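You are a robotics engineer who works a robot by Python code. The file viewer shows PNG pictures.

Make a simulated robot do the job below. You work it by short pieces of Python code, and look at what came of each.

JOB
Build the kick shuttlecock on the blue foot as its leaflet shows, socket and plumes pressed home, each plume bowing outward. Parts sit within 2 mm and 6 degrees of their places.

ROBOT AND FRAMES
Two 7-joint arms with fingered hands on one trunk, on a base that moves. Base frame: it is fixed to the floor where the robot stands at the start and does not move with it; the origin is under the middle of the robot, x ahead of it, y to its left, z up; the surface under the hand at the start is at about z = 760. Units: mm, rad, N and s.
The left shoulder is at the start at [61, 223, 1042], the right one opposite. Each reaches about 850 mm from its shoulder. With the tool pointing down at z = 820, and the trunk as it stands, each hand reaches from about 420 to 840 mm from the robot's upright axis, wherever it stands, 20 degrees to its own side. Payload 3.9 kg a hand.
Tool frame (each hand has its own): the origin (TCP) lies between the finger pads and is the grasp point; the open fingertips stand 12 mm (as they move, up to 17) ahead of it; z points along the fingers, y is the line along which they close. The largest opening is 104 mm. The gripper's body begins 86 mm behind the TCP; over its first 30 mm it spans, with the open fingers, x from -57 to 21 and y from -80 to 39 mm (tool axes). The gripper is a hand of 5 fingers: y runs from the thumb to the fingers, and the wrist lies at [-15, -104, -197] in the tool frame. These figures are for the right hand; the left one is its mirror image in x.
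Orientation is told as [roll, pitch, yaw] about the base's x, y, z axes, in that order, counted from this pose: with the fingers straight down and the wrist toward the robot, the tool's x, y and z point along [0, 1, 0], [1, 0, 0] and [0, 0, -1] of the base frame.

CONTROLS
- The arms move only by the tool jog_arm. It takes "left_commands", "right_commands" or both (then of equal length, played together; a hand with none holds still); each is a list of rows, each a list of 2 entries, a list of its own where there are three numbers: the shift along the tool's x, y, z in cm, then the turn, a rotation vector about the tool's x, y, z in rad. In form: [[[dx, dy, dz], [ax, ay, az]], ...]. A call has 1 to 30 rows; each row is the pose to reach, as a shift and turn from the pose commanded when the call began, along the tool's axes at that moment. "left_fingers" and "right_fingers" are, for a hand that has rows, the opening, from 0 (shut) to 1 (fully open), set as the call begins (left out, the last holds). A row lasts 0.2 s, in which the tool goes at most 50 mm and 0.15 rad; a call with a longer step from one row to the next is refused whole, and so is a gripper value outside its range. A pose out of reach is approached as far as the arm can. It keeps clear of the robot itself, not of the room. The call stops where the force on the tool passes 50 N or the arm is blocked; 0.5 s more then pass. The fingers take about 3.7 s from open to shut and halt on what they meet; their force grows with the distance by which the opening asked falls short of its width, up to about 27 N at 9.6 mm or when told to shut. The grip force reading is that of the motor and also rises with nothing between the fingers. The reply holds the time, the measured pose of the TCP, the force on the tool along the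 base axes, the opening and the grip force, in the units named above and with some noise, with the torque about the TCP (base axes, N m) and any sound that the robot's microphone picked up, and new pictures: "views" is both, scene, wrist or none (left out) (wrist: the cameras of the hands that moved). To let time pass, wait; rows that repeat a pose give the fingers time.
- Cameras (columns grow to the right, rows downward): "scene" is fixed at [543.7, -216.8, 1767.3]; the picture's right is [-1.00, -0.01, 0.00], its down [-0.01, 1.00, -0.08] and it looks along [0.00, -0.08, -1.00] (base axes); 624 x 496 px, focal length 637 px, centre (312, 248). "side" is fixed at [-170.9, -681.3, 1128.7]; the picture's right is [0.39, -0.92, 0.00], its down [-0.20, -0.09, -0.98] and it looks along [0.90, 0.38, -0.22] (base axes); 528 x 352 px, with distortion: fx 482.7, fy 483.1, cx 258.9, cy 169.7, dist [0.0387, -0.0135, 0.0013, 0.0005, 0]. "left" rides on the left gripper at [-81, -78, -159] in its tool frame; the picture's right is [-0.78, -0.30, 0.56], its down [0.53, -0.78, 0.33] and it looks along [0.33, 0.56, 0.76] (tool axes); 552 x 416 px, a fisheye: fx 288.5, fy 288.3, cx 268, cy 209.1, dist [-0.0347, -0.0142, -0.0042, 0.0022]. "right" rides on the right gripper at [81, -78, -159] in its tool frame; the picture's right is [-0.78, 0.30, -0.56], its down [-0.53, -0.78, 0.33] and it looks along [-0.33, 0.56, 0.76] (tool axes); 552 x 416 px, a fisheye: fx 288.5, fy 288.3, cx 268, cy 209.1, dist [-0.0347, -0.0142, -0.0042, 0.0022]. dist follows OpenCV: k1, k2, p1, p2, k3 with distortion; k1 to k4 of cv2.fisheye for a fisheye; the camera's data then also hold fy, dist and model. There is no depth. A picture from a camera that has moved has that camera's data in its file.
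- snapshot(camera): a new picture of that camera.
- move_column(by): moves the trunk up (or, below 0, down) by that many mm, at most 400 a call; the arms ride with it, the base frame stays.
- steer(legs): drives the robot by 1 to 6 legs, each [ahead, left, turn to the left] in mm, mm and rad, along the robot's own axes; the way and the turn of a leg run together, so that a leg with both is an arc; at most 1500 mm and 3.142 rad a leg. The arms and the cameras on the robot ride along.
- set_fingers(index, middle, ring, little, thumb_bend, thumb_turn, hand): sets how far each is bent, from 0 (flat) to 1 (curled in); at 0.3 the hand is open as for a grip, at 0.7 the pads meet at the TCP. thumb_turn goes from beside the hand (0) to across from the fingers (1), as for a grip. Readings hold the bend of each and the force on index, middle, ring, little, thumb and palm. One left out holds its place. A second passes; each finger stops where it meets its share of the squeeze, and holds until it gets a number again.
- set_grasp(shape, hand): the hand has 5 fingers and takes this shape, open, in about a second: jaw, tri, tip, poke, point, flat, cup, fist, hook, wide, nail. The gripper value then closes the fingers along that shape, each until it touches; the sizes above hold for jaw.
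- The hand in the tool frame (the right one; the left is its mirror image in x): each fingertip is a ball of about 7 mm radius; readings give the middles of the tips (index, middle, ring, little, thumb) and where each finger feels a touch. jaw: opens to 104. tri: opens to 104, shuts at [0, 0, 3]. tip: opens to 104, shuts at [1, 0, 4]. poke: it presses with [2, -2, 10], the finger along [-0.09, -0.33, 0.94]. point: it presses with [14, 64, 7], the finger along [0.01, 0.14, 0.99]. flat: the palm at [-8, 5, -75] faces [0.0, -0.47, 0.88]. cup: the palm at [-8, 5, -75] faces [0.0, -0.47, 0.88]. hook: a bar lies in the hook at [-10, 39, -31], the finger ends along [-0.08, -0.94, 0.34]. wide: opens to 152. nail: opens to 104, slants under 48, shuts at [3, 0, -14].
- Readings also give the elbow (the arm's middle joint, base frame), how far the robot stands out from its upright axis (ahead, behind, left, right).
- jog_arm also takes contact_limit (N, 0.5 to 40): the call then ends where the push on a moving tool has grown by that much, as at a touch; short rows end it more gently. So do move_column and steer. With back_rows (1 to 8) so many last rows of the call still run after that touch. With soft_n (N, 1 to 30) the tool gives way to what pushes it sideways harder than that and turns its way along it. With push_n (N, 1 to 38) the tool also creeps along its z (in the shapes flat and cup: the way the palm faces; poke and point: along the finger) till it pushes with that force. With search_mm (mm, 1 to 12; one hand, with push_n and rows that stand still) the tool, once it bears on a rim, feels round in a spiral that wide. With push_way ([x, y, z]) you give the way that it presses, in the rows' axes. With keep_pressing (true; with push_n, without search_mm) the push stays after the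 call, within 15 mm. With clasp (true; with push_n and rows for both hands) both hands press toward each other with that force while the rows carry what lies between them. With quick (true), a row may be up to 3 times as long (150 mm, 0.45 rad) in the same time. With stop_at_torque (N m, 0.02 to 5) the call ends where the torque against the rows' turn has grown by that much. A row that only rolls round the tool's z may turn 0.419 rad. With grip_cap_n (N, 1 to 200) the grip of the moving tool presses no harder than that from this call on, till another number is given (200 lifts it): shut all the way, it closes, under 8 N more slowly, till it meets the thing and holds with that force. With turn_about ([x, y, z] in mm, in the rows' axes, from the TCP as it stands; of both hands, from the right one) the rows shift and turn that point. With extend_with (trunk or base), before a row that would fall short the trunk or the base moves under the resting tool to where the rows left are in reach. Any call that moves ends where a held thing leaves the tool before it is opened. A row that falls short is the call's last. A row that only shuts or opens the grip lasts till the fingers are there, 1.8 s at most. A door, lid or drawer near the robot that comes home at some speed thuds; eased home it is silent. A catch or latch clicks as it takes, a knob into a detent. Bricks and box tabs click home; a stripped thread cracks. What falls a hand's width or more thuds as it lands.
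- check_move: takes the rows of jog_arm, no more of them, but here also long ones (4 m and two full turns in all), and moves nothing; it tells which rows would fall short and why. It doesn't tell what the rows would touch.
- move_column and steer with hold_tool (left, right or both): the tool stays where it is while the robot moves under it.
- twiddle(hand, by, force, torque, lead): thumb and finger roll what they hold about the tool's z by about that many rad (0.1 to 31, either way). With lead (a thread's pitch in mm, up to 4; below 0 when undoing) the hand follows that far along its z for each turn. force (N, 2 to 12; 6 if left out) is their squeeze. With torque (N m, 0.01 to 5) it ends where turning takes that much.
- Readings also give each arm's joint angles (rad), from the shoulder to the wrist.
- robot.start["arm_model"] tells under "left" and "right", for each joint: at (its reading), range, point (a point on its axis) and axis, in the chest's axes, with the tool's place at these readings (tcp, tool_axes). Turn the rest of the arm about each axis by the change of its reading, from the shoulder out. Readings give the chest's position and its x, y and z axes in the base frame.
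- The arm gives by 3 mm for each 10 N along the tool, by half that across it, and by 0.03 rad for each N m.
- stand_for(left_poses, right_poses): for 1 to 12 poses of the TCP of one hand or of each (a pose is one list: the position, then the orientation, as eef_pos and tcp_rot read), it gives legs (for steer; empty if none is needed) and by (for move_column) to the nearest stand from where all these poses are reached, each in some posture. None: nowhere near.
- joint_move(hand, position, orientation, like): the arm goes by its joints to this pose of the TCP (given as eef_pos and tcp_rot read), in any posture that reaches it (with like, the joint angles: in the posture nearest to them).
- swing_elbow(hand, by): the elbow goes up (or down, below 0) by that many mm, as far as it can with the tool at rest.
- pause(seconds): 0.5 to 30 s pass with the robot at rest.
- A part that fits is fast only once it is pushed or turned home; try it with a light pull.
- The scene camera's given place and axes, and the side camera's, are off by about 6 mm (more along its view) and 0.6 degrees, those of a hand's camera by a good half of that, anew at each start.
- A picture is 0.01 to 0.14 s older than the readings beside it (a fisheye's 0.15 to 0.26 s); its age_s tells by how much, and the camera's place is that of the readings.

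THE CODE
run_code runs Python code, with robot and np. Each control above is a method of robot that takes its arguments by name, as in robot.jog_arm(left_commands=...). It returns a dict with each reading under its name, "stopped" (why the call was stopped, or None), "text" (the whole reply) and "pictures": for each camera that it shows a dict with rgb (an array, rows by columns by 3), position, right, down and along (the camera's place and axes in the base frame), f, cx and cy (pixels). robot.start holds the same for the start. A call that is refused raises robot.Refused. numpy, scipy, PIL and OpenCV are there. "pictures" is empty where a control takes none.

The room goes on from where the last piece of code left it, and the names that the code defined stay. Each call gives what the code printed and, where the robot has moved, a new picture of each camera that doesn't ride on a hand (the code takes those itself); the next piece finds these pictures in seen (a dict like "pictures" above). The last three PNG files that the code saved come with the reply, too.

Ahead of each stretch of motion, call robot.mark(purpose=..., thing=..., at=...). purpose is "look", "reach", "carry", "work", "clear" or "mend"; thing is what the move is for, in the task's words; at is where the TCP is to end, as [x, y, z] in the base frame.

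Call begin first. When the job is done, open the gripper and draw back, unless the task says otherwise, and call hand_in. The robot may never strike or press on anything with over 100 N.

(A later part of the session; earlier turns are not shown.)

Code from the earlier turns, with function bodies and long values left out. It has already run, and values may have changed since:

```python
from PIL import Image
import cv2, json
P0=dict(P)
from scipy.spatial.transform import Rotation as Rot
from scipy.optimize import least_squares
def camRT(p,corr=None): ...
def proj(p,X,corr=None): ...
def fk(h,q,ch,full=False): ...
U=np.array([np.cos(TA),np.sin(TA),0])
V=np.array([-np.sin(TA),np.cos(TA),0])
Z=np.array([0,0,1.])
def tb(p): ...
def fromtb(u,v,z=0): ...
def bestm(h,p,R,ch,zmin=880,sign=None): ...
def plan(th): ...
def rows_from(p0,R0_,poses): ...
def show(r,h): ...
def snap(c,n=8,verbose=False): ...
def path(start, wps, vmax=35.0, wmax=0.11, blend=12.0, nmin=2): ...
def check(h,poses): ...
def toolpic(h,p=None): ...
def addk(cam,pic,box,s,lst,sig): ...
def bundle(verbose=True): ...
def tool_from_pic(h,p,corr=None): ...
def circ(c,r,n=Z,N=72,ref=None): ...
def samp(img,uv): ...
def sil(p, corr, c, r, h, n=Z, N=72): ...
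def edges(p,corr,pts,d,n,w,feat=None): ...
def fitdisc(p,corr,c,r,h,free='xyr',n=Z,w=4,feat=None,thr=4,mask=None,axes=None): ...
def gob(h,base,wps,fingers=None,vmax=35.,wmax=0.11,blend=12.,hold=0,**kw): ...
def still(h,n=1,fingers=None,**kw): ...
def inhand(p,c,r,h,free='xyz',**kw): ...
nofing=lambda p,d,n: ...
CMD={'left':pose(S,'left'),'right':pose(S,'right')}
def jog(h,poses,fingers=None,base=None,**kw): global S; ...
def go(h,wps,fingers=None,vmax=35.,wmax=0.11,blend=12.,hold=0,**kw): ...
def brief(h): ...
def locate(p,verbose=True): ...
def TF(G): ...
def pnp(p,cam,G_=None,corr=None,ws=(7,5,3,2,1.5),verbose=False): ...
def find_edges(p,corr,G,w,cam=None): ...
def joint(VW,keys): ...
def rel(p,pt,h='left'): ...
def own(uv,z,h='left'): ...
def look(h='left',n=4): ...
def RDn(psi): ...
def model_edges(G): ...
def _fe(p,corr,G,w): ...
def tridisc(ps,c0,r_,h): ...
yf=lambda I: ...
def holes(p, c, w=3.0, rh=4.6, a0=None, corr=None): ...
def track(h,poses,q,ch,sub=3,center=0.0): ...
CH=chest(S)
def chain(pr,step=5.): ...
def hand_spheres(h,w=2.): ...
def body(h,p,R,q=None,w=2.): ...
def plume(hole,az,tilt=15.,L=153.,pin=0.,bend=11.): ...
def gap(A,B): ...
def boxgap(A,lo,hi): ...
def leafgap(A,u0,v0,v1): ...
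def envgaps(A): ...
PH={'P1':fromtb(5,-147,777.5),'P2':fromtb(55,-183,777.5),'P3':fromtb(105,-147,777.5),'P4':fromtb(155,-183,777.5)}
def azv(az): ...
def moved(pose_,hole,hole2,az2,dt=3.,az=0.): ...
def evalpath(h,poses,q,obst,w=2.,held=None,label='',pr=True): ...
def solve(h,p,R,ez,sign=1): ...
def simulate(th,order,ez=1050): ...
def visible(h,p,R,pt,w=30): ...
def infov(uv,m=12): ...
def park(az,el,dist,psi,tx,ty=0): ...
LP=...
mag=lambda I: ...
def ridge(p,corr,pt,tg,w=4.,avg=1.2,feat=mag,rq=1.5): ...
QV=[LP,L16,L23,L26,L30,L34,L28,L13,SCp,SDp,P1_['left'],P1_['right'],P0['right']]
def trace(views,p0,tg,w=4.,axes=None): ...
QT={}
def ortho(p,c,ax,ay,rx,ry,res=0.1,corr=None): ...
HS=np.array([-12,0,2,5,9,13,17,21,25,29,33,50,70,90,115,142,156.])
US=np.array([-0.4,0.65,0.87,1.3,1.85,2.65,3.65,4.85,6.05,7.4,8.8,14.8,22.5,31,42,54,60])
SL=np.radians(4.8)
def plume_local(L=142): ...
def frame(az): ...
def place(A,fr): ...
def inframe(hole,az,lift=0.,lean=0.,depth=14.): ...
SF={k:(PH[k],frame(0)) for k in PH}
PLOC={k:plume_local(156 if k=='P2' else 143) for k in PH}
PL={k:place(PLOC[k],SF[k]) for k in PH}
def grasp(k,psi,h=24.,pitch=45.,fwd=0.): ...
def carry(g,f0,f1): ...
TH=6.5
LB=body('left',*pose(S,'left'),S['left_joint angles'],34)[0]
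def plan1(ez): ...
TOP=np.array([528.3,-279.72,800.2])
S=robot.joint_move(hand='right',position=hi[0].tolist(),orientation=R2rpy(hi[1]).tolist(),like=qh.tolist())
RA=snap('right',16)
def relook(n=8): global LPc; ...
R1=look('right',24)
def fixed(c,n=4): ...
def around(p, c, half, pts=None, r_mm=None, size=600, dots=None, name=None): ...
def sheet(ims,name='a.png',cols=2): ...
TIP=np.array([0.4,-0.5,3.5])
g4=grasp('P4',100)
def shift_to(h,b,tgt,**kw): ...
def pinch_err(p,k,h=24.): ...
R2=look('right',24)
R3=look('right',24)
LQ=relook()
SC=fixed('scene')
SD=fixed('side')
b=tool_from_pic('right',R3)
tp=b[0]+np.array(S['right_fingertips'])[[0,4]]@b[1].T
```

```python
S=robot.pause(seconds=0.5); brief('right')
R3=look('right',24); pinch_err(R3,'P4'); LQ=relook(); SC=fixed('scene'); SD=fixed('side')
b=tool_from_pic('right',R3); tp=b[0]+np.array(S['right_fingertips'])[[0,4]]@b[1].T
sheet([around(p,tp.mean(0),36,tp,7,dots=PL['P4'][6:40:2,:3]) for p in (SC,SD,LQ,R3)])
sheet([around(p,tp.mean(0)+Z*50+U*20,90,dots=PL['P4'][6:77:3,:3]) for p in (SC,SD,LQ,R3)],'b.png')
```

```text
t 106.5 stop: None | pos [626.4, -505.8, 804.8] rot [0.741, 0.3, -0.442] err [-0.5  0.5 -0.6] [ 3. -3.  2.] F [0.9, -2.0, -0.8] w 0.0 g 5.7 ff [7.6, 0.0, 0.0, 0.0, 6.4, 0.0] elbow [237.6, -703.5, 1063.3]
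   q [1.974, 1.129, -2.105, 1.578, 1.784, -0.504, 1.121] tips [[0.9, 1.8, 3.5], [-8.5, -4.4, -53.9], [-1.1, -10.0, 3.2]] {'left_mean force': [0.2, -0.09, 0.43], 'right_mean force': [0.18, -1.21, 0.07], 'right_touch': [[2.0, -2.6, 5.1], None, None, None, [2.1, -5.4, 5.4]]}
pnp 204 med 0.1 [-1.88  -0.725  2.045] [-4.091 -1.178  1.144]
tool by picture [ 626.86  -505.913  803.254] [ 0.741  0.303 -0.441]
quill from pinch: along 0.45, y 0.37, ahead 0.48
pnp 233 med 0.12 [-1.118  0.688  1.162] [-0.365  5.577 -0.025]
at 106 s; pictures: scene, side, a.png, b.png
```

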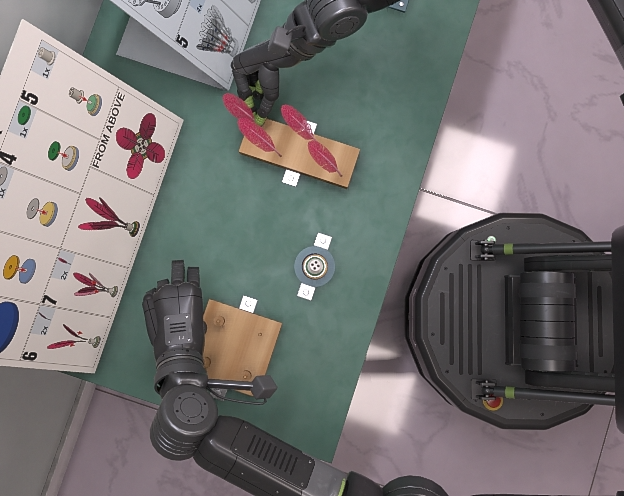

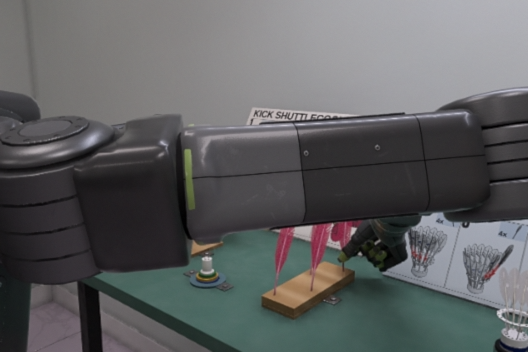

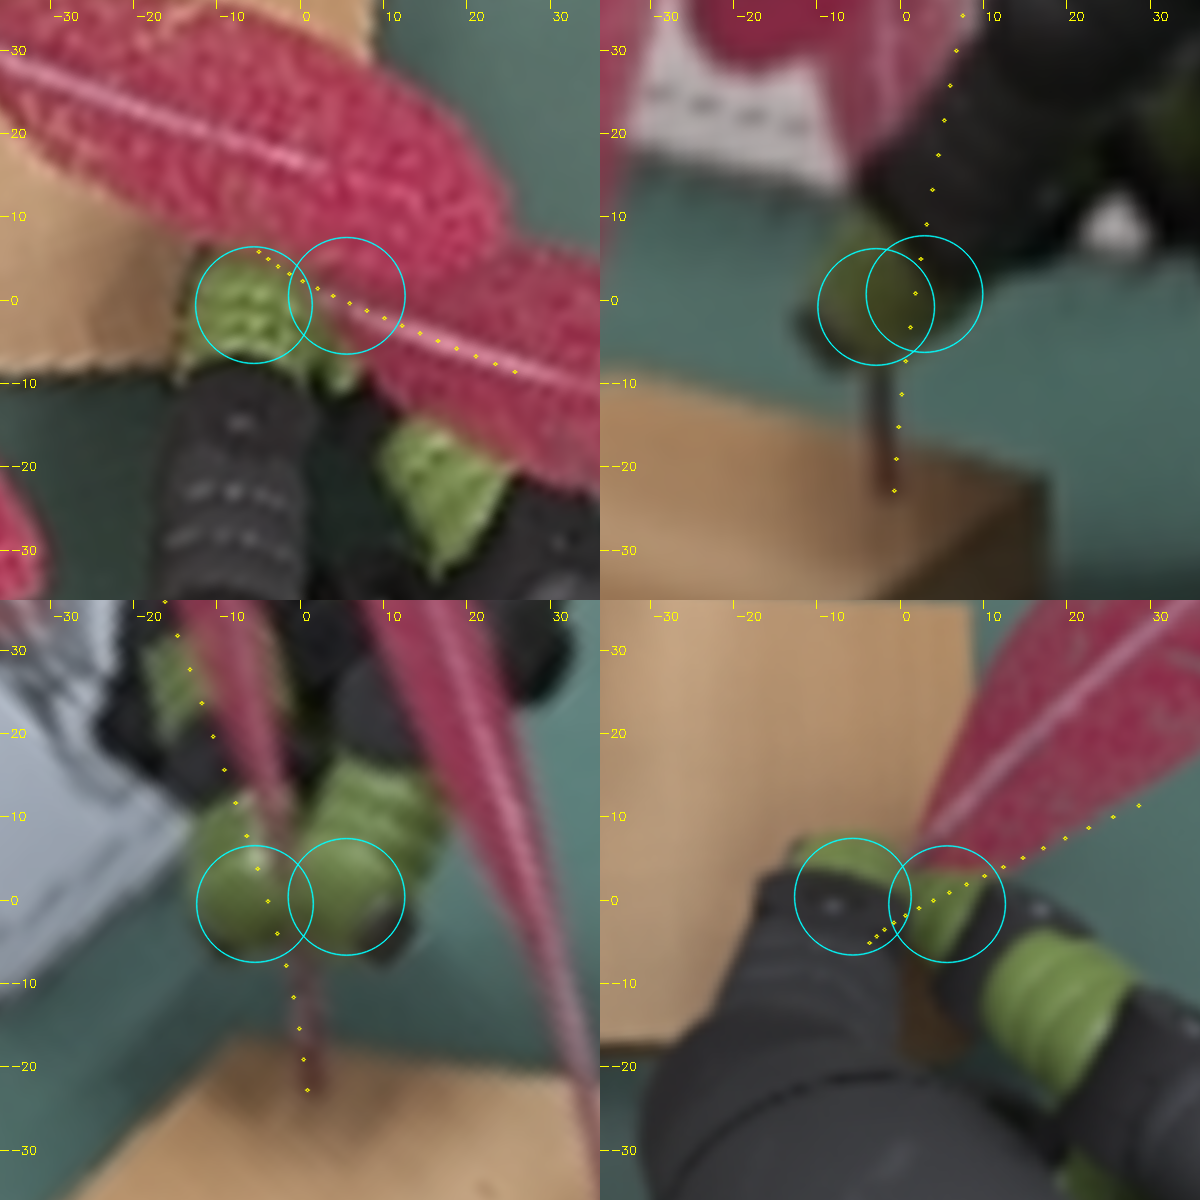

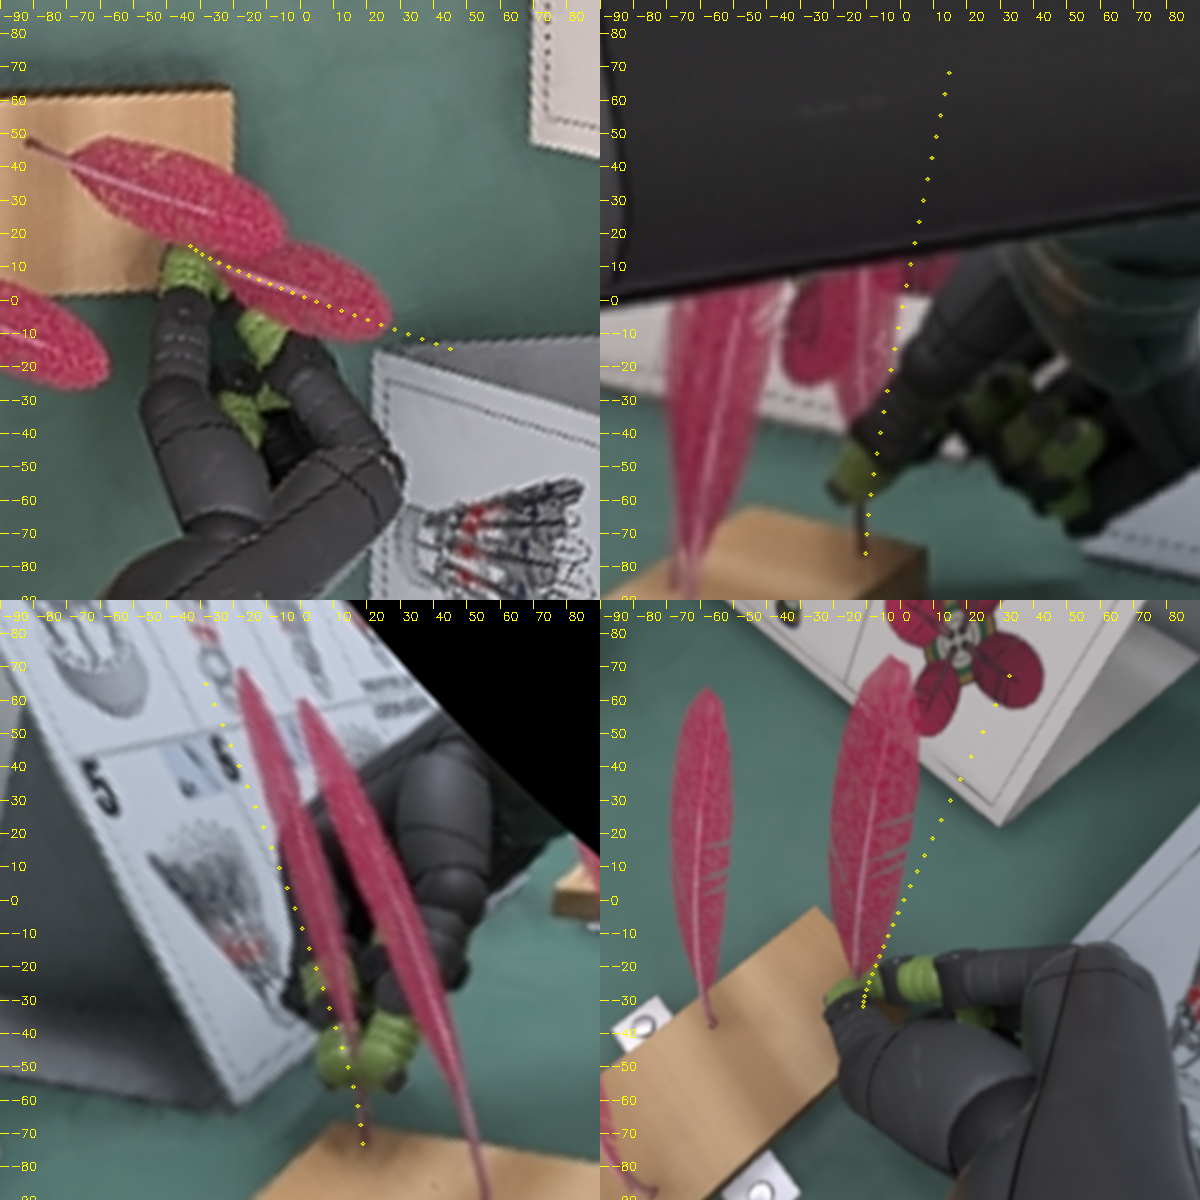

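```python
lum=lambda I:I[...,1]*0.7+I[...,2]*0.3
for p in (RA,): pnp(p,'right',verbose=True)
def ridge2(p,pt,tg,w,vane):
    if vane:
        m=ridge(p,p['corr'],pt,tg,w,avg=2.5,feat=lum,rq=1.0)
        if m is None: return None
        off=3.2*p['f']/np.linalg.norm(pt-camRT(p,p['corr'])[1])+1.0
        return m if mag(samp(p['rgb'],np.array([m[0]+m[1]*off,m[0]-m[1]*off]))).min()>25 else None
    m=ridge(p,p['corr'],pt,tg,w)
    return m if m is not None and mag(samp(p['rgb'],m[0][None]))[0]>6 else None
def trace2(views,p0,tg,w=3.):
    pt=np.array(p0,float); axes=np.array([U,V])
    for it in range(2):
        ms=[(p,ridge2(p,pt,tg,w if it==0 else 2,True)) for p in views]; ms=[(p,m) for p,m in ms if m is not None]
        if len(ms)<2: return pt,0,0
        s=least_squares(lambda x:np.r_[[(proj(p,pt+x@axes,p['corr'])[0]-m[0])@m[1] for p,m in ms],x*0.02],[0,0],loss='cauchy',f_scale=0.3); pt=pt+s.x@axes
    return pt,len(ms),np.median(np.abs(s.fun[:-2]))
QV2=QV+[RA,R1,R2]
HV=np.array([42,50,60,70,80,90,100])
RV={}
for k in PH:
    o=[trace2(QV2,PH[k]+Z*h_+U*np.interp(h_,HS,US),Z+U*0.38) for h_ in HV]; d=np.array([a[0] for a in o])-PH[k]; RV[k]=d
    print(k,(d@U).round(1),(d@V).round(1),[a[1] for a in o])
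print(np.interp(HV,HS,US))
```

```text
pnp 198 med 0.07 [-0.422 -0.404  2.93 ] [-5.008  1.325  0.927]
P1 [12.  13.7 17.4 21.3 25.7 30.2 34.4] [0.  0.2 0.2 0.3 0.2 0.2 0.6] [0, 8, 10, 9, 8, 7, 5]
P2 [ 4.5 12.5 16.7 21.3 25.9 29.6 33.1] [ 8.  -0.3  0.1  0.3  0.5  0.4  0.9] [2, 4, 5, 4, 4, 5, 3]
P3 [ 9.  12.6 17.1 20.8 25.6 29.8 34.7] [1.1 0.6 0.4 0.6 0.4 0.5 0.5] [3, 6, 8, 7, 9, 8, 11]
P4 [10.9 13.6 17.4 21.4 25.5 30.3 34.8] [0.4 0.2 0.3 0.4 0.4 0.5 0.5] [0, 11, 10, 10, 10, 11, 7]
[11.976 14.8   18.65  22.5   26.75  31.    35.4  ]
at 106 s; pictures: none, as the robot has not moved
```

```python
HS=np.array([-12,0,2,5,9,13,17,21,25,29,33,42,50,60,70,80,90,100,115,142,156.]); US=np.array([-0.4,0.65,0.87,1.3,1.85,2.65,3.65,4.85,6.0,7.15,8.35,11.0,13.6,17.3,21.3,25.6,30.1,34.7,41.8,55,62])
def ptL(h): h=np.atleast_1d(h).astype(float); return np.c_[np.interp(h,HS,US),0*h,h]
def fitplume(views,fr,hs=None,w=(6,3,2),sig=(4,4,0.7,0.15,0.15,0.15),verbose=True,zmin=None):
    hs=np.r_[np.arange(-8,15,3),np.arange(50,101,5)] if hs is None else np.array(hs)
    g=ptL(24)[0]; x=np.zeros(6); L=ptL(hs); Tn=ptL(hs+1)-ptL(hs-1)
    def F(x):
        R=fr[1]@Rot.from_rotvec(x[3:]).as_matrix(); return fr[0]+fr[1]@(g+x[:3])-R@g,R
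    for ww in w:
        o,R=F(x); M=[]
        for p in views:
            k=1 if p['cam'] in('left','right') else 0.5
            ms=[(i,ridge2(p,o+R@L[i],R@Tn[i],max(1.5,ww*k),hs[i]>33)) for i in range(len(hs)) if zmin is None or (o+R@L[i])[2]>zmin]; ms=[(i,m) for i,m in ms if m is not None]
            if ms: M.append((p,np.array([i for i,m in ms]),np.array([m[0] for i,m in ms]),np.array([m[1] for i,m in ms])))
        def f(x):
            o,R=F(x); return np.concatenate([((proj(p,o+L[i]@R.T,p['corr'])-e)*n).sum(1)/max(0.25,ww*0.12) for p,i,e,n in M]+[x/np.array(sig)])
        s=least_squares(f,x,loss='cauchy',x_scale=[1,1,1,.02,.02,.02]); x=s.x
    if verbose: print('fit',[(p['cam'],hs[i].astype(int).tolist()) for p,i,e,n in M],'med',(np.median(np.abs(s.fun[:-6]))*0.25).round(2),'sd',(np.sqrt(np.diag(np.linalg.inv(s.jac.T@s.jac+1e-6*np.eye(6))))*[1,1,1,57,57,57]).round(2))
    return F(x)
PIN=np.array([np.sin(SL),0,np.cos(SL)])
def descr(fr,b=None):
    a=fr[1]@PIN; bw=fr[1]@[np.cos(SL),0,-np.sin(SL)]; tip=fr[0]+fr[1]@ptL(HS[0])[0]
    print('pin tip',tb(tip).round(2),'lean u,v deg',np.degrees([a@U,a@V]).round(1),'bow az',np.degrees(np.arctan2(bw@V,bw@U)).round(1),end=' ')
    if b is not None: print('| in tool: grip',(b[1].T@(fr[0]+fr[1]@ptL(24)[0]-b[0])).round(2),'tip',(b[1].T@(tip-b[0])).round(2),end='')
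    print()
def dots(fr,hs=None): return fr[0]+ptL(np.arange(HS[0],143,7) if hs is None else hs)@fr[1].T
Rg=frame(0)@Rot.from_rotvec([-0.05,-0.1,0]).as_matrix(); fr0=(PH['P4']-Z*8-Rg@[0,0,-8],Rg)
FR=fitplume([R3,LQ,SC,SD],fr0,zmin=780); descr(FR,b)
sheet([around(p,tp.mean(0)+Z*40+U*12,80,dots=dots(FR)) for p in (SC,SD,LQ,R3)],'a.png')
```

```text
fit [('right', [55, 60, 65, 70, 75, 80, 85, 90, 95, 100]), ('left', [4, 7, 10, 90]), ('scene', [55, 60, 65, 70, 75, 80, 85, 90, 95, 100]), ('side', [55, 70, 75, 80])] med 0.06 sd [0.27 0.4  0.7  2.61 0.33 6.83]
pin tip [ 155.82 -183.68  765.39] lean u,v deg [-3.8  4.2] bow az 2.1 | in tool: grip [ 1.35 -4.49  5.22] tip [-24.27   6.1   28.98]
at 106 s; pictures: a.png
```

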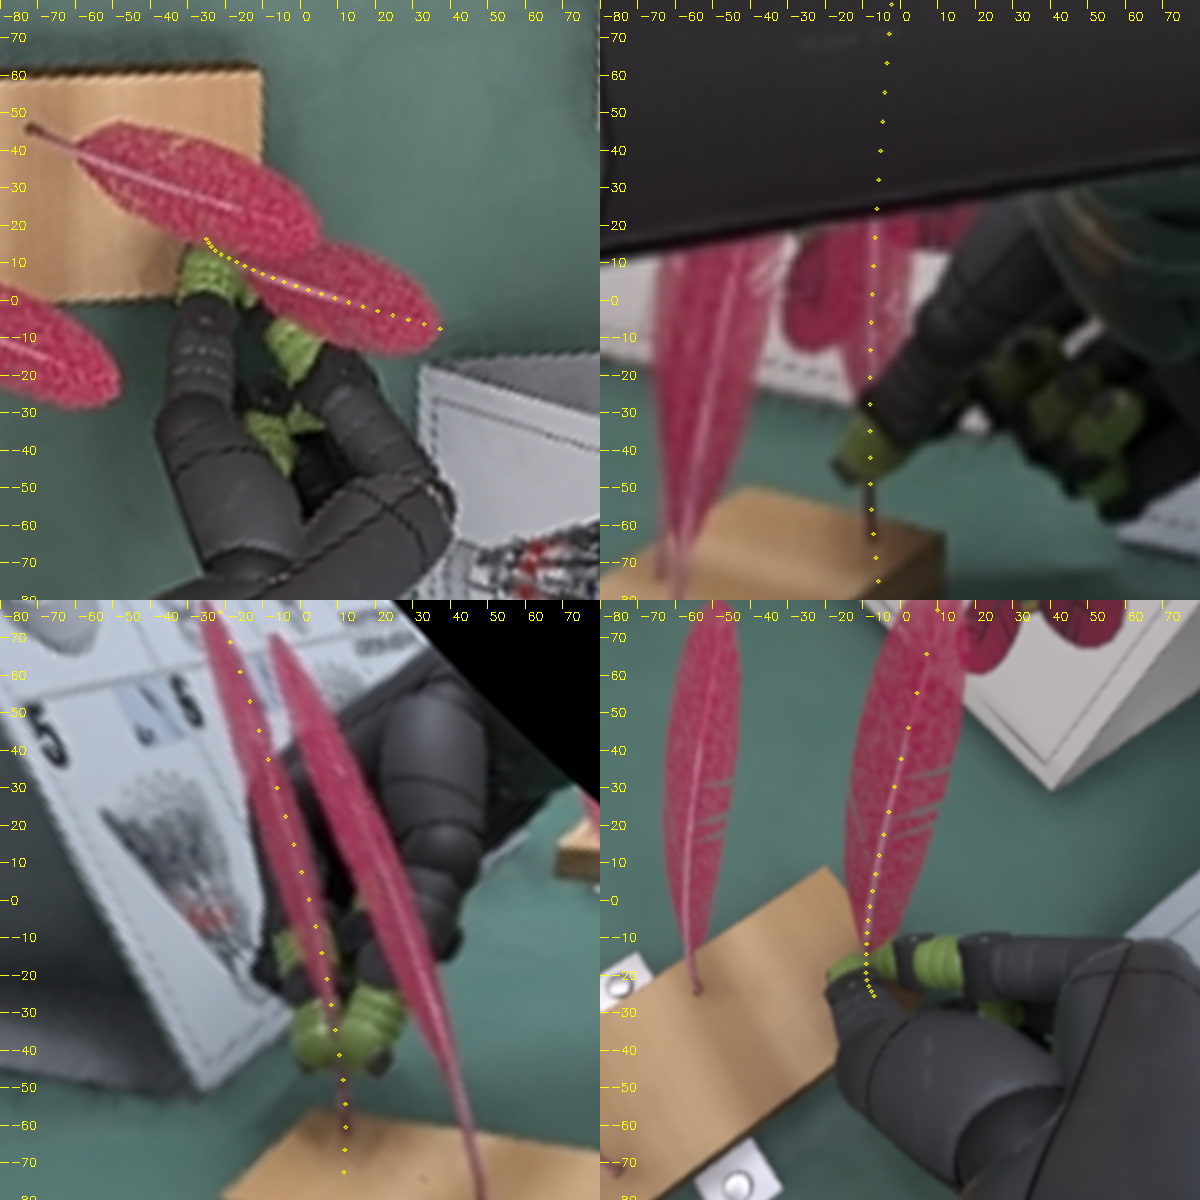

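```python
def upright(fr,about):
    a=fr[1]@PIN; v=np.cross(a,Z); M=Rot.from_rotvec(v/np.linalg.norm(v)*np.arcsin(np.linalg.norm(v))).as_matrix()
    return about+M@(fr[0]-about),M@fr[1]
def cmd_for(b,f0,f1,h='right'):
    # commanded pose that takes the held plume from frame f0 to f1, given the measured tool pose b
    t=carry(b,f0,f1); c0=CMD[h]; return c0[0]+t[0]-b[0],t[1]@b[1].T@c0[1]
robot.mark(purpose='carry',thing='first plume',at=(TOP+[0,8,24]).round().tolist())
F1=upright(FR,PH['P4']-Z*6); c1=cmd_for(b,FR,F1)
ps=path(CMD['right'],[(c1[0]+Z*1.5,c1[1])],nmin=2)+[(c1[0]+Z*dz,c1[1]) for dz in (4,6,6,6)]
jog('right',ps); brief('right')
def allviews(nr=24):
    global RC,LQ,SC,SD,b,tp
    RC=look('right',nr); LQ=relook(); SC=fixed('scene'); SD=fixed('side'); b=tool_from_pic('right',RC); tp=b[0]+np.array(S['right_fingertips'])[[0,4]]@b[1].T
    return [RC,LQ,SC,SD]
def to_tool(fr,b): return b[1].T@(fr[0]-b[0]),b[1].T@fr[1]
def from_tool(ft,b): return b[0]+b[1]@ft[0],b[1]@ft[1]
FT=to_tool(FR,b)
vs=allviews(); FR=fitplume(vs,from_tool(FT,b),zmin=780); descr(FR,b)
sheet([around(p,tp.mean(0)+Z*10,50,dots=dots(FR)) for p in (SC,SD,LQ,RC)],'a.png')
```

```text
t 107.9 stop: None | pos [627.6, -509.1, 809.8] rot [0.807, 0.373, -0.418] err [-0.6  0.1 -0.8] [-0. -3.  4.] F [1.0, -0.7, -1.3] w 0.0 g 2.7 ff [3.1, 0.1, 0.0, 0.0, 2.7, 0.0] elbow [237.9, -704.3, 1064.0]
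   q [1.927, 1.129, -2.051, 1.506, 2.005, -0.55, 0.949] tips [[1.8, 5.3, 5.2], [-8.3, -3.2, -54.9], [1.0, -8.5, 3.1]] {'left_mean force': [-0.13, 0.1, -0.17], 'right_mean force': [0.21, -0.08, -0.01], 'right_touch': [[2.1, -0.2, 6.3], None, None, None, [2.7, -3.8, 5.1]]}
pnp 208 med 0.08 [-0.298 -1.238  1.864] [-2.636 -1.292 -0.297]
tool by picture [ 627.803 -508.48   808.262] [ 0.808  0.377 -0.416]
pnp 234 med 0.07 [-0.967  0.816  1.21 ] [-0.579  5.437 -0.184]
fit [('left', [-2, 1, 4, 7, 10]), ('scene', [55, 60, 65, 70, 75, 80, 85, 90, 95, 100]), ('side', [-2, 1, 4, 50, 55, 60, 65, 70])] med 0.03 sd [0.29 0.19 0.7  1.52 0.39 4.2 ]
pin tip [ 154.87 -182.5   771.52] lean u,v deg [3.8 0.6] bow az 4.8 | in tool: grip [ 2.97 -2.54  5.56] tip [-23.59   5.71  29.22]
at 108 s; pictures: scene, side, a.png
```

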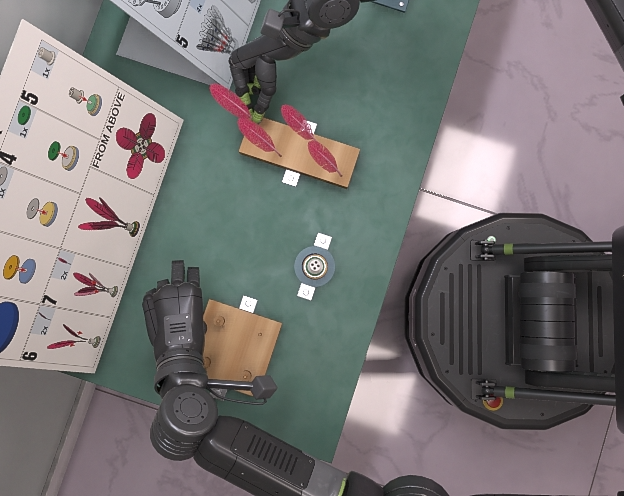

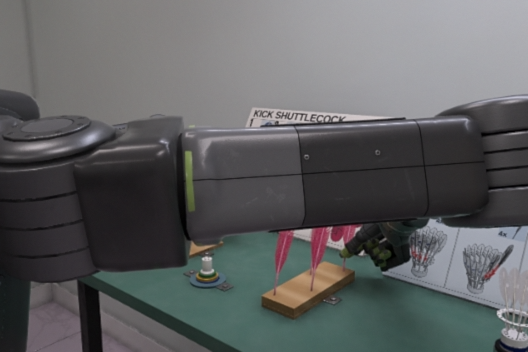

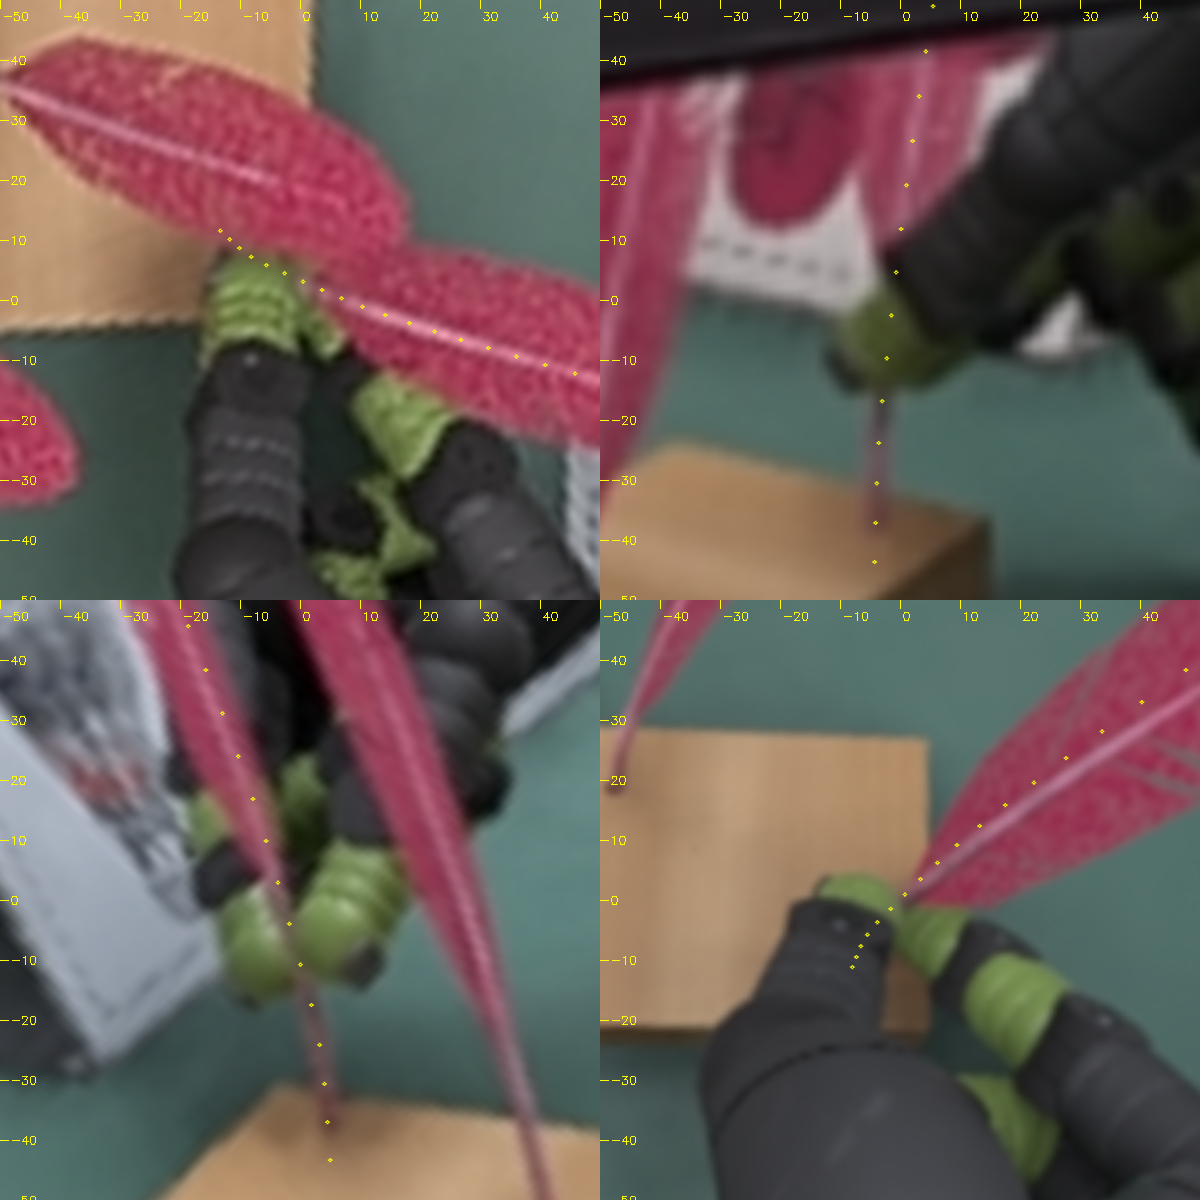

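```python
S=robot.pause(seconds=0.6); brief('right')
vs=allviews(); FR=fitplume(vs,FR,zmin=780,w=(8,4,2)); descr(FR,b)
sheet([around(p,tp.mean(0)+Z*10,50,dots=dots(FR)) for p in (SC,SD,LQ,RC)],'a.png')
sheet([around(p,dots(FR,[120])[0],50,dots=dots(FR,[100,120,140])) for p in (LQ,)]+[around(LP,dots(SF['P4'],[120])[0],50,dots=dots(SF['P4'],[100,120,140]))],'b.png')
```

```text
t 108.5 stop: None | pos [627.6, -509.0, 809.8] rot [0.807, 0.373, -0.418] err [-0.6  0.2 -0.8] [-0. -3.  4.] F [-0.2, 0.4, -0.4] w 0.0 g 3.0 ff [3.0, 0.0, 0.0, 0.0, 2.7, 0.1] elbow [237.9, -704.3, 1064.0]
   q [1.927, 1.129, -2.051, 1.506, 2.005, -0.55, 0.949] tips [[1.8, 5.3, 5.2], [-8.7, -3.8, -54.3], [1.0, -8.5, 3.1]] {'left_mean force': [0.11, 0.23, -0.07], 'right_mean force': [0.53, -0.12, -0.09], 'right_touch': [[1.7, 0.1, 5.6], None, None, None, [2.5, -2.7, 5.4]]}
pnp 206 med 0.08 [-0.646 -1.339  1.438] [-2.353 -1.284 -0.134]
tool by picture [ 627.864 -508.091  808.778] [ 0.808  0.376 -0.416]
pnp 234 med 0.12 [-1.056  0.637  1.153] [-0.329  5.472  0.161]
fit [('right', [50, 55, 60, 65, 70, 75, 80, 85, 90, 95, 100]), ('left', [-2, 1, 4, 7, 10, 13]), ('scene', [50, 55, 60, 65, 70, 75, 80, 85, 90, 95, 100]), ('side', [-2, 1, 50, 55, 60, 65, 70])] med 0.08 sd [0.22 0.15 0.69 1.04 0.21 2.82]
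pin tip [ 154.77 -182.63  771.53] lean u,v deg [3.7 1.4] bow az 2.1 | in tool: grip [ 2.47 -2.45  5.77] tip [-24.29   5.9   29.17]
at 109 s; pictures: scene, side, a.png, b.png
```

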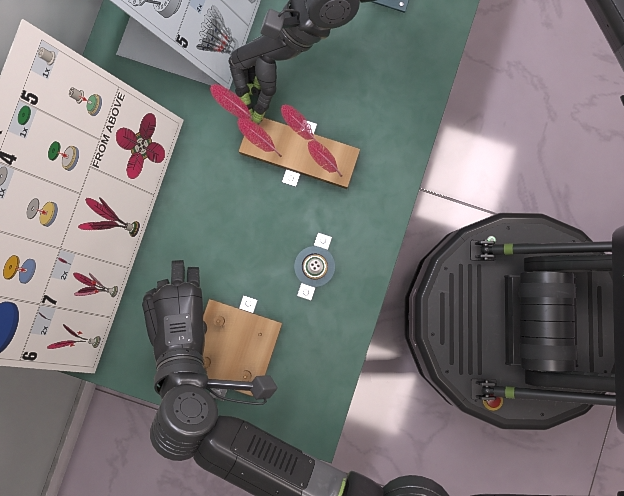

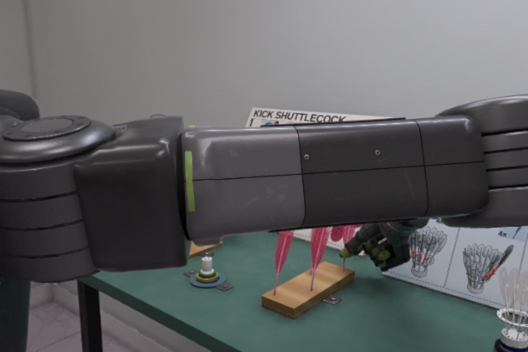

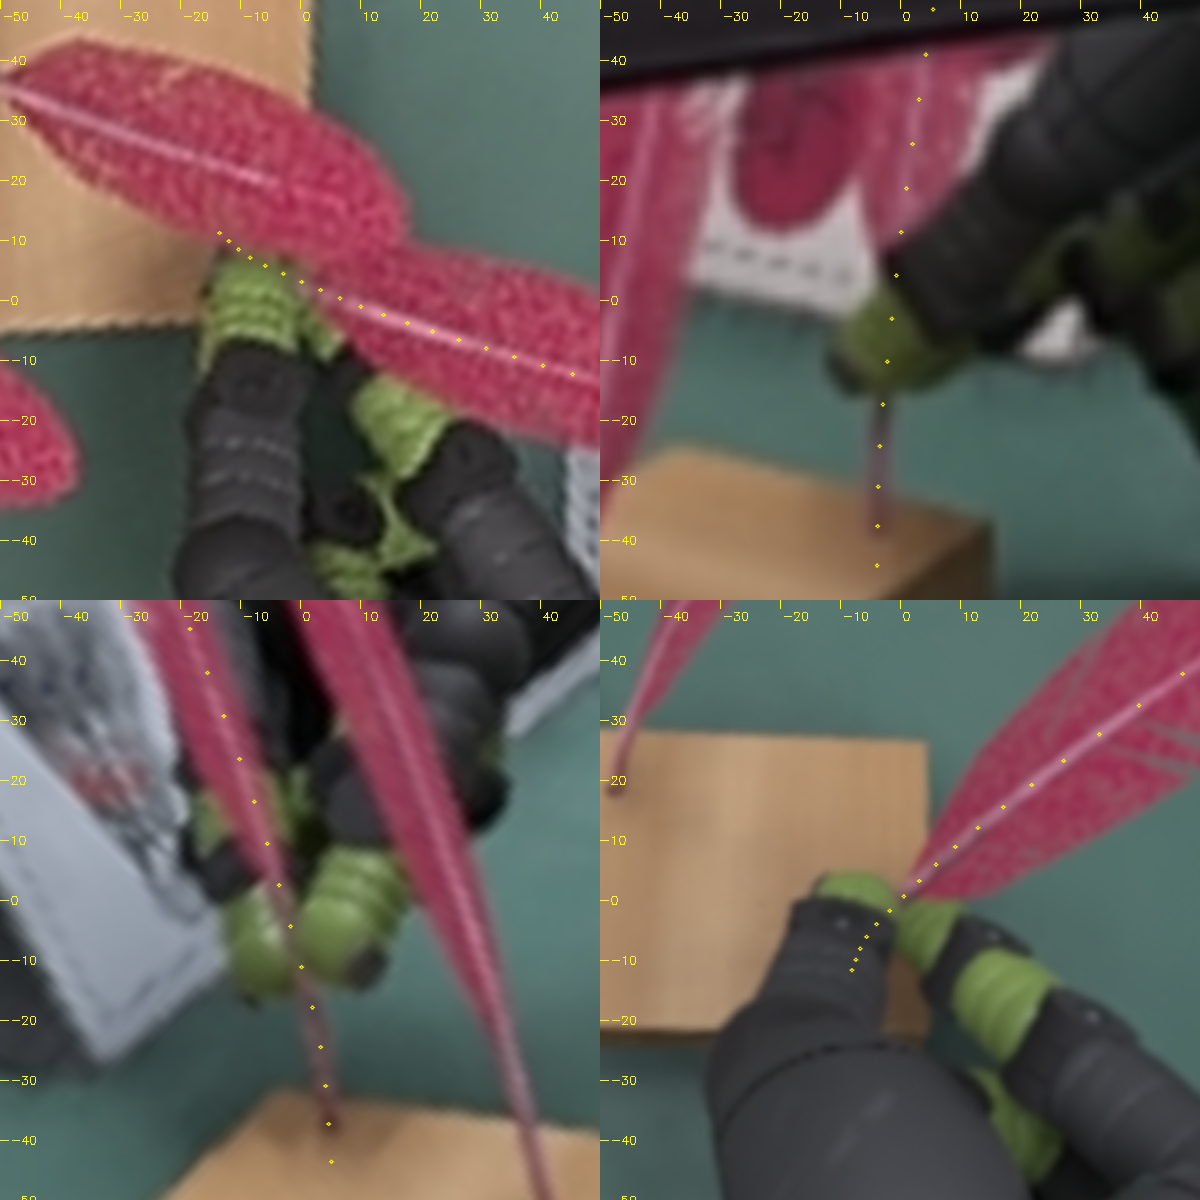

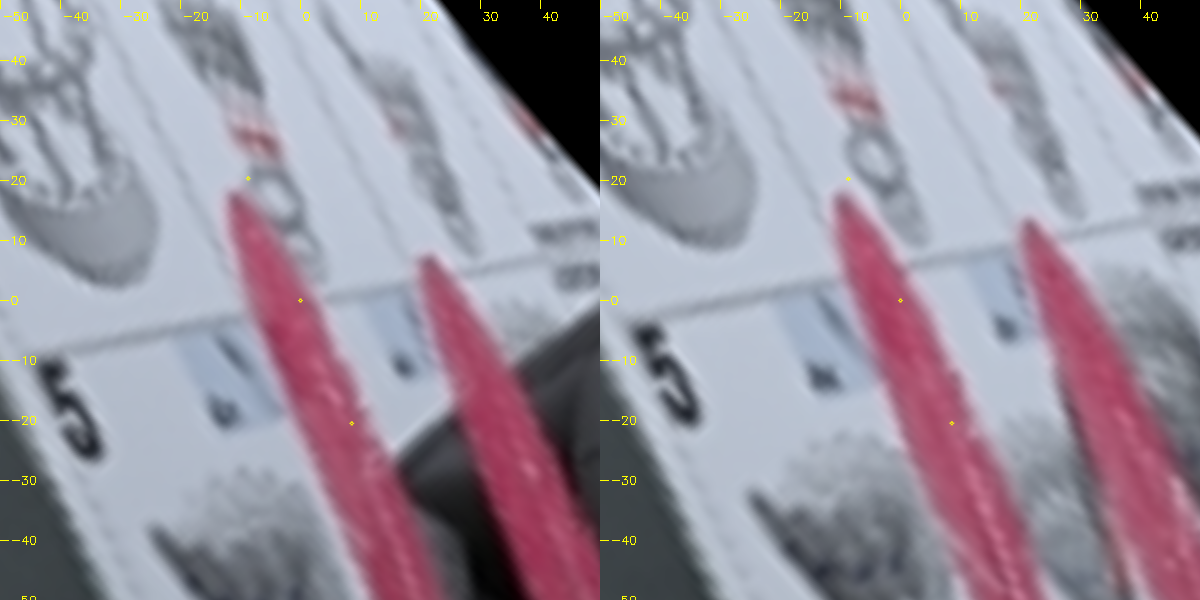

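```python
FT=to_tool(FR,b); c0=CMD['right']; a=FR[1]@PIN
jog('right',[(c0[0]+a*dz,c0[1]) for dz in (3,7,11,16,16,16)]); brief('right')
vs=allviews(); FR=fitplume(vs,from_tool(FT,b),zmin=780,w=(8,4,2)); descr(FR,b)
sheet([around(p,tp.mean(0),50,dots=dots(FR)) for p in (SC,SD,LQ,RC)],'a.png')
```

```text
t 109.8 stop: None | pos [628.9, -508.4, 827.1] rot [0.807, 0.373, -0.418] err [-0.4  0.7  0.5] [-0. -3.  4.] F [-0.7, 0.3, 0.0] w 0.0 g 3.1 ff [2.7, 0.0, 0.1, 0.1, 2.7, 0.1] elbow [234.9, -704.6, 1064.2]
   q [1.958, 1.134, -2.039, 1.511, 1.993, -0.588, 0.972] tips [[1.8, 5.3, 5.2], [-8.7, -3.8, -54.3], [1.0, -8.5, 3.1]] {'left_mean force': [0.22, 0.28, -0.36], 'right_mean force': [-0.1, 0.14, 0.24], 'right_touch': [[3.1, 0.1, 4.9], None, None, None, [2.6, -3.1, 5.4]]}
pnp 207 med 0.08 [-1.281  0.5    2.187] [-4.956 -0.496  0.647]
tool by picture [ 629.456 -508.166  825.193] [ 0.807  0.377 -0.417]
pnp 239 med 0.11 [-1.098  0.734  1.112] [-0.329  5.466 -0.021]
fit [('right', [50, 55, 60, 65, 70, 75, 80, 85, 90, 95, 100]), ('left', [-8, -5, -2, 1, 4, 7, 13, 85]), ('scene', [50, 55, 60, 65, 70, 75, 80, 85, 90, 95, 100]), ('side', [55, 60])] med 0.07 sd [0.35 0.31 0.7  2.64 0.2  5.57]
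pin tip [ 151.69 -180.69  788.85] lean u,v deg [10.3 -0.9] bow az 1.4 | in tool: grip [ 2.4  -2.91  5.9 ] tip [-24.24   1.17  30.54]
at 110 s; pictures: scene, side, a.png
```

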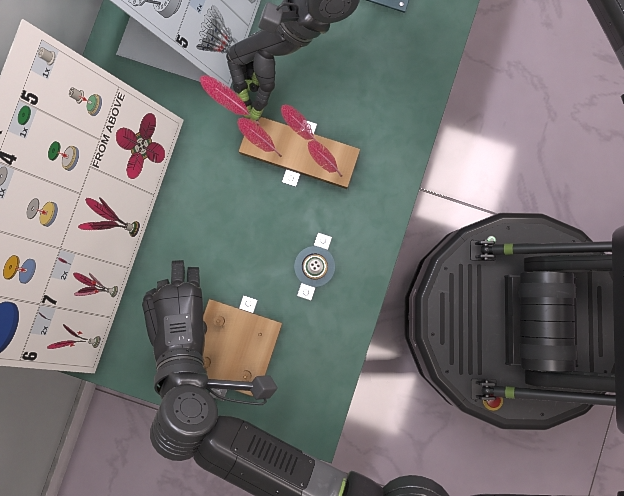

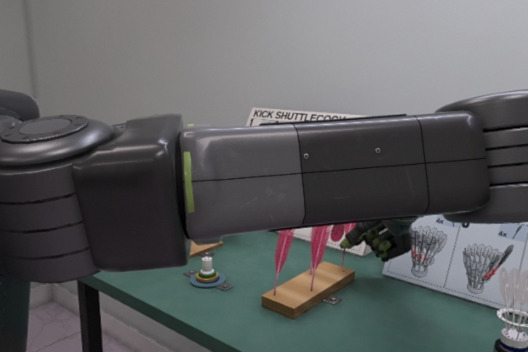

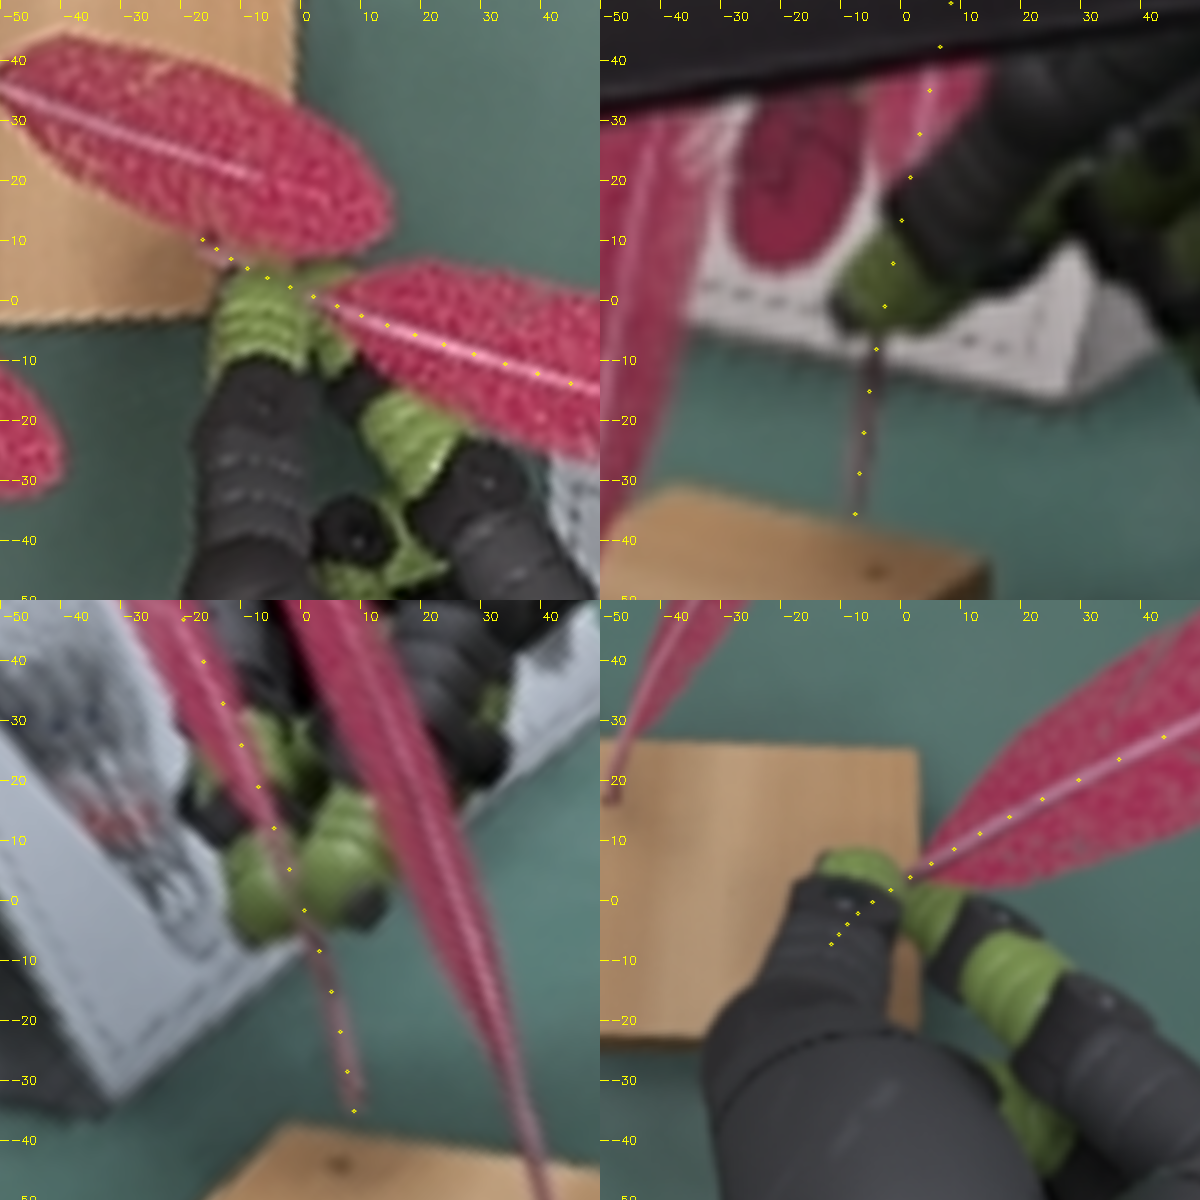

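```python
S=robot.pause(seconds=0.6); brief('right')
vs=allviews(); FR=fitplume(vs,FR,zmin=780,w=(8,4,2)); descr(FR,b); FT=to_tool(FR,b)
held=place(PLOC['P4'],FT); h2=TOP+azv(90+TH)*4.6; c0=CMD['right']
ob={k:PL[k] for k in ('P1','P2','P3')}; ob['left']=LB
wp=[(c0[0]+Z*140+U*10,c0[1]),cmd_for(b,FR,inframe(fromtb(95,-95,945),48,lean=5)),cmd_for(b,FR,inframe(h2+U*15,85+TH,100)),cmd_for(b,FR,inframe(h2,90+TH,0))]
p2=path(c0,wp,blend=20); q2=evalpath('right',p2,S['right_joint angles'],ob,held=held,label='carry'); print(q2)
check('right',p2)
for ez in (960,980,1000,1020,1040):
    q=solve('right',*p2[-1],ez); A,n=body('right',*p2[-1],q); print(ez,q,{k:(round(float(gap(A,B)[0])),str(n[gap(A,B)[1]])) for k,B in ob.items()})
print(tb(fk('right',q,CH,True)[2]))
```

```text
t 110.4 stop: None | pos [628.9, -508.5, 827.0] rot [0.807, 0.373, -0.418] err [-0.4  0.6  0.4] [-0. -3.  4.] F [-0.1, 0.6, -0.2] w 0.0 g 2.9 ff [2.6, 0.0, 0.0, 0.0, 2.7, 0.1] elbow [234.9, -704.6, 1064.2]
   q [1.957, 1.134, -2.039, 1.511, 1.993, -0.588, 0.972] tips [[1.8, 5.3, 5.2], [-8.7, -3.8, -54.3], [1.0, -8.5, 3.1]] {'left_mean force': [-0.21, 0.02, 0.04], 'right_mean force': [0.43, 0.52, 0.18], 'right_touch': [[2.5, -0.4, 4.8], None, None, None, [2.4, -2.6, 4.9]]}
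pnp 208 med 0.08 [-1.483  0.626  1.685] [-5.088 -0.266 -0.171]
tool by picture [ 629.146 -508.192  825.448] [ 0.807  0.377 -0.416]
pnp 234 med 0.07 [-1.063  0.665  1.098] [-0.245  5.434  0.082]
fit [('right', [50, 55, 60, 65, 70, 75, 80, 85, 90, 95, 100]), ('left', [-8, -5, -2, 1, 4, 7, 10, 13, 85]), ('scene', [50, 55, 60, 65, 70, 75, 80, 85, 90, 95, 100]), ('side', [55, 60])] med 0.08 sd [0.28 0.31 0.69 2.28 0.26 5.6 ]
pin tip [ 151.51 -180.64  788.88] lean u,v deg [10.3 -0.9] bow az 1.5 | in tool: grip [ 2.4  -2.76  6.15] tip [-24.22   1.33  30.81]
carry 24 ik True margin 0.38 j 6 elbow [ -65. -279.  972.] {'P1': (5.6, 'forearm', 23), 'P2': (11.4, 'forearm', 23), 'P3': (19.0, 'held', 6)}
[ 1.506  0.407 -1.302  0.951  2.146 -1.6   -0.358]
every row is in reach
960 [ 1.479  0.4   -1.238  0.951  2.094 -1.625 -0.343] {'P1': (2, 'forearm'), 'P2': (10, 'forearm'), 'P3': (25, 'forearm'), 'left': (54, 'palm')}
980 [ 1.551  0.416 -1.406  0.951  2.23  -1.563 -0.384] {'P1': (11, 'forearm'), 'P2': (14, 'forearm'), 'P3': (27, 'forearm'), 'left': (54, 'palm')}
1000 [ 1.624  0.422 -1.573  0.951  2.367 -1.509 -0.433] {'P1': (20, 'forearm'), 'P2': (18, 'forearm'), 'P3': (29, 'forearm'), 'left': (54, 'palm')}
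1020 [ 1.697  0.416 -1.74   0.951  2.505 -1.462 -0.488] {'P1': (28, 'forearm'), 'P2': (24, 'forearm'), 'P3': (32, 'forearm'), 'left': (54, 'palm')}
1040 [ 1.768  0.4   -1.904  0.951  2.647 -1.423 -0.549] {'P1': (34, 'forearm'), 'P2': (30, 'forearm'), 'P3': (33, 'wrist'), 'left': (54, 'palm')}
[[-406.15  -194.509 1041.417]
 [-385.634 -260.913 1041.421]
 [-287.852 -270.56  1043.066]
 [ -57.706 -274.369 1040.387]
 [  21.074 -218.187 1020.022]
 [ 156.304  -72.29   968.33 ]
 [ 125.193  -44.877  932.219]]
at 110 s; pictures: scene, side
```

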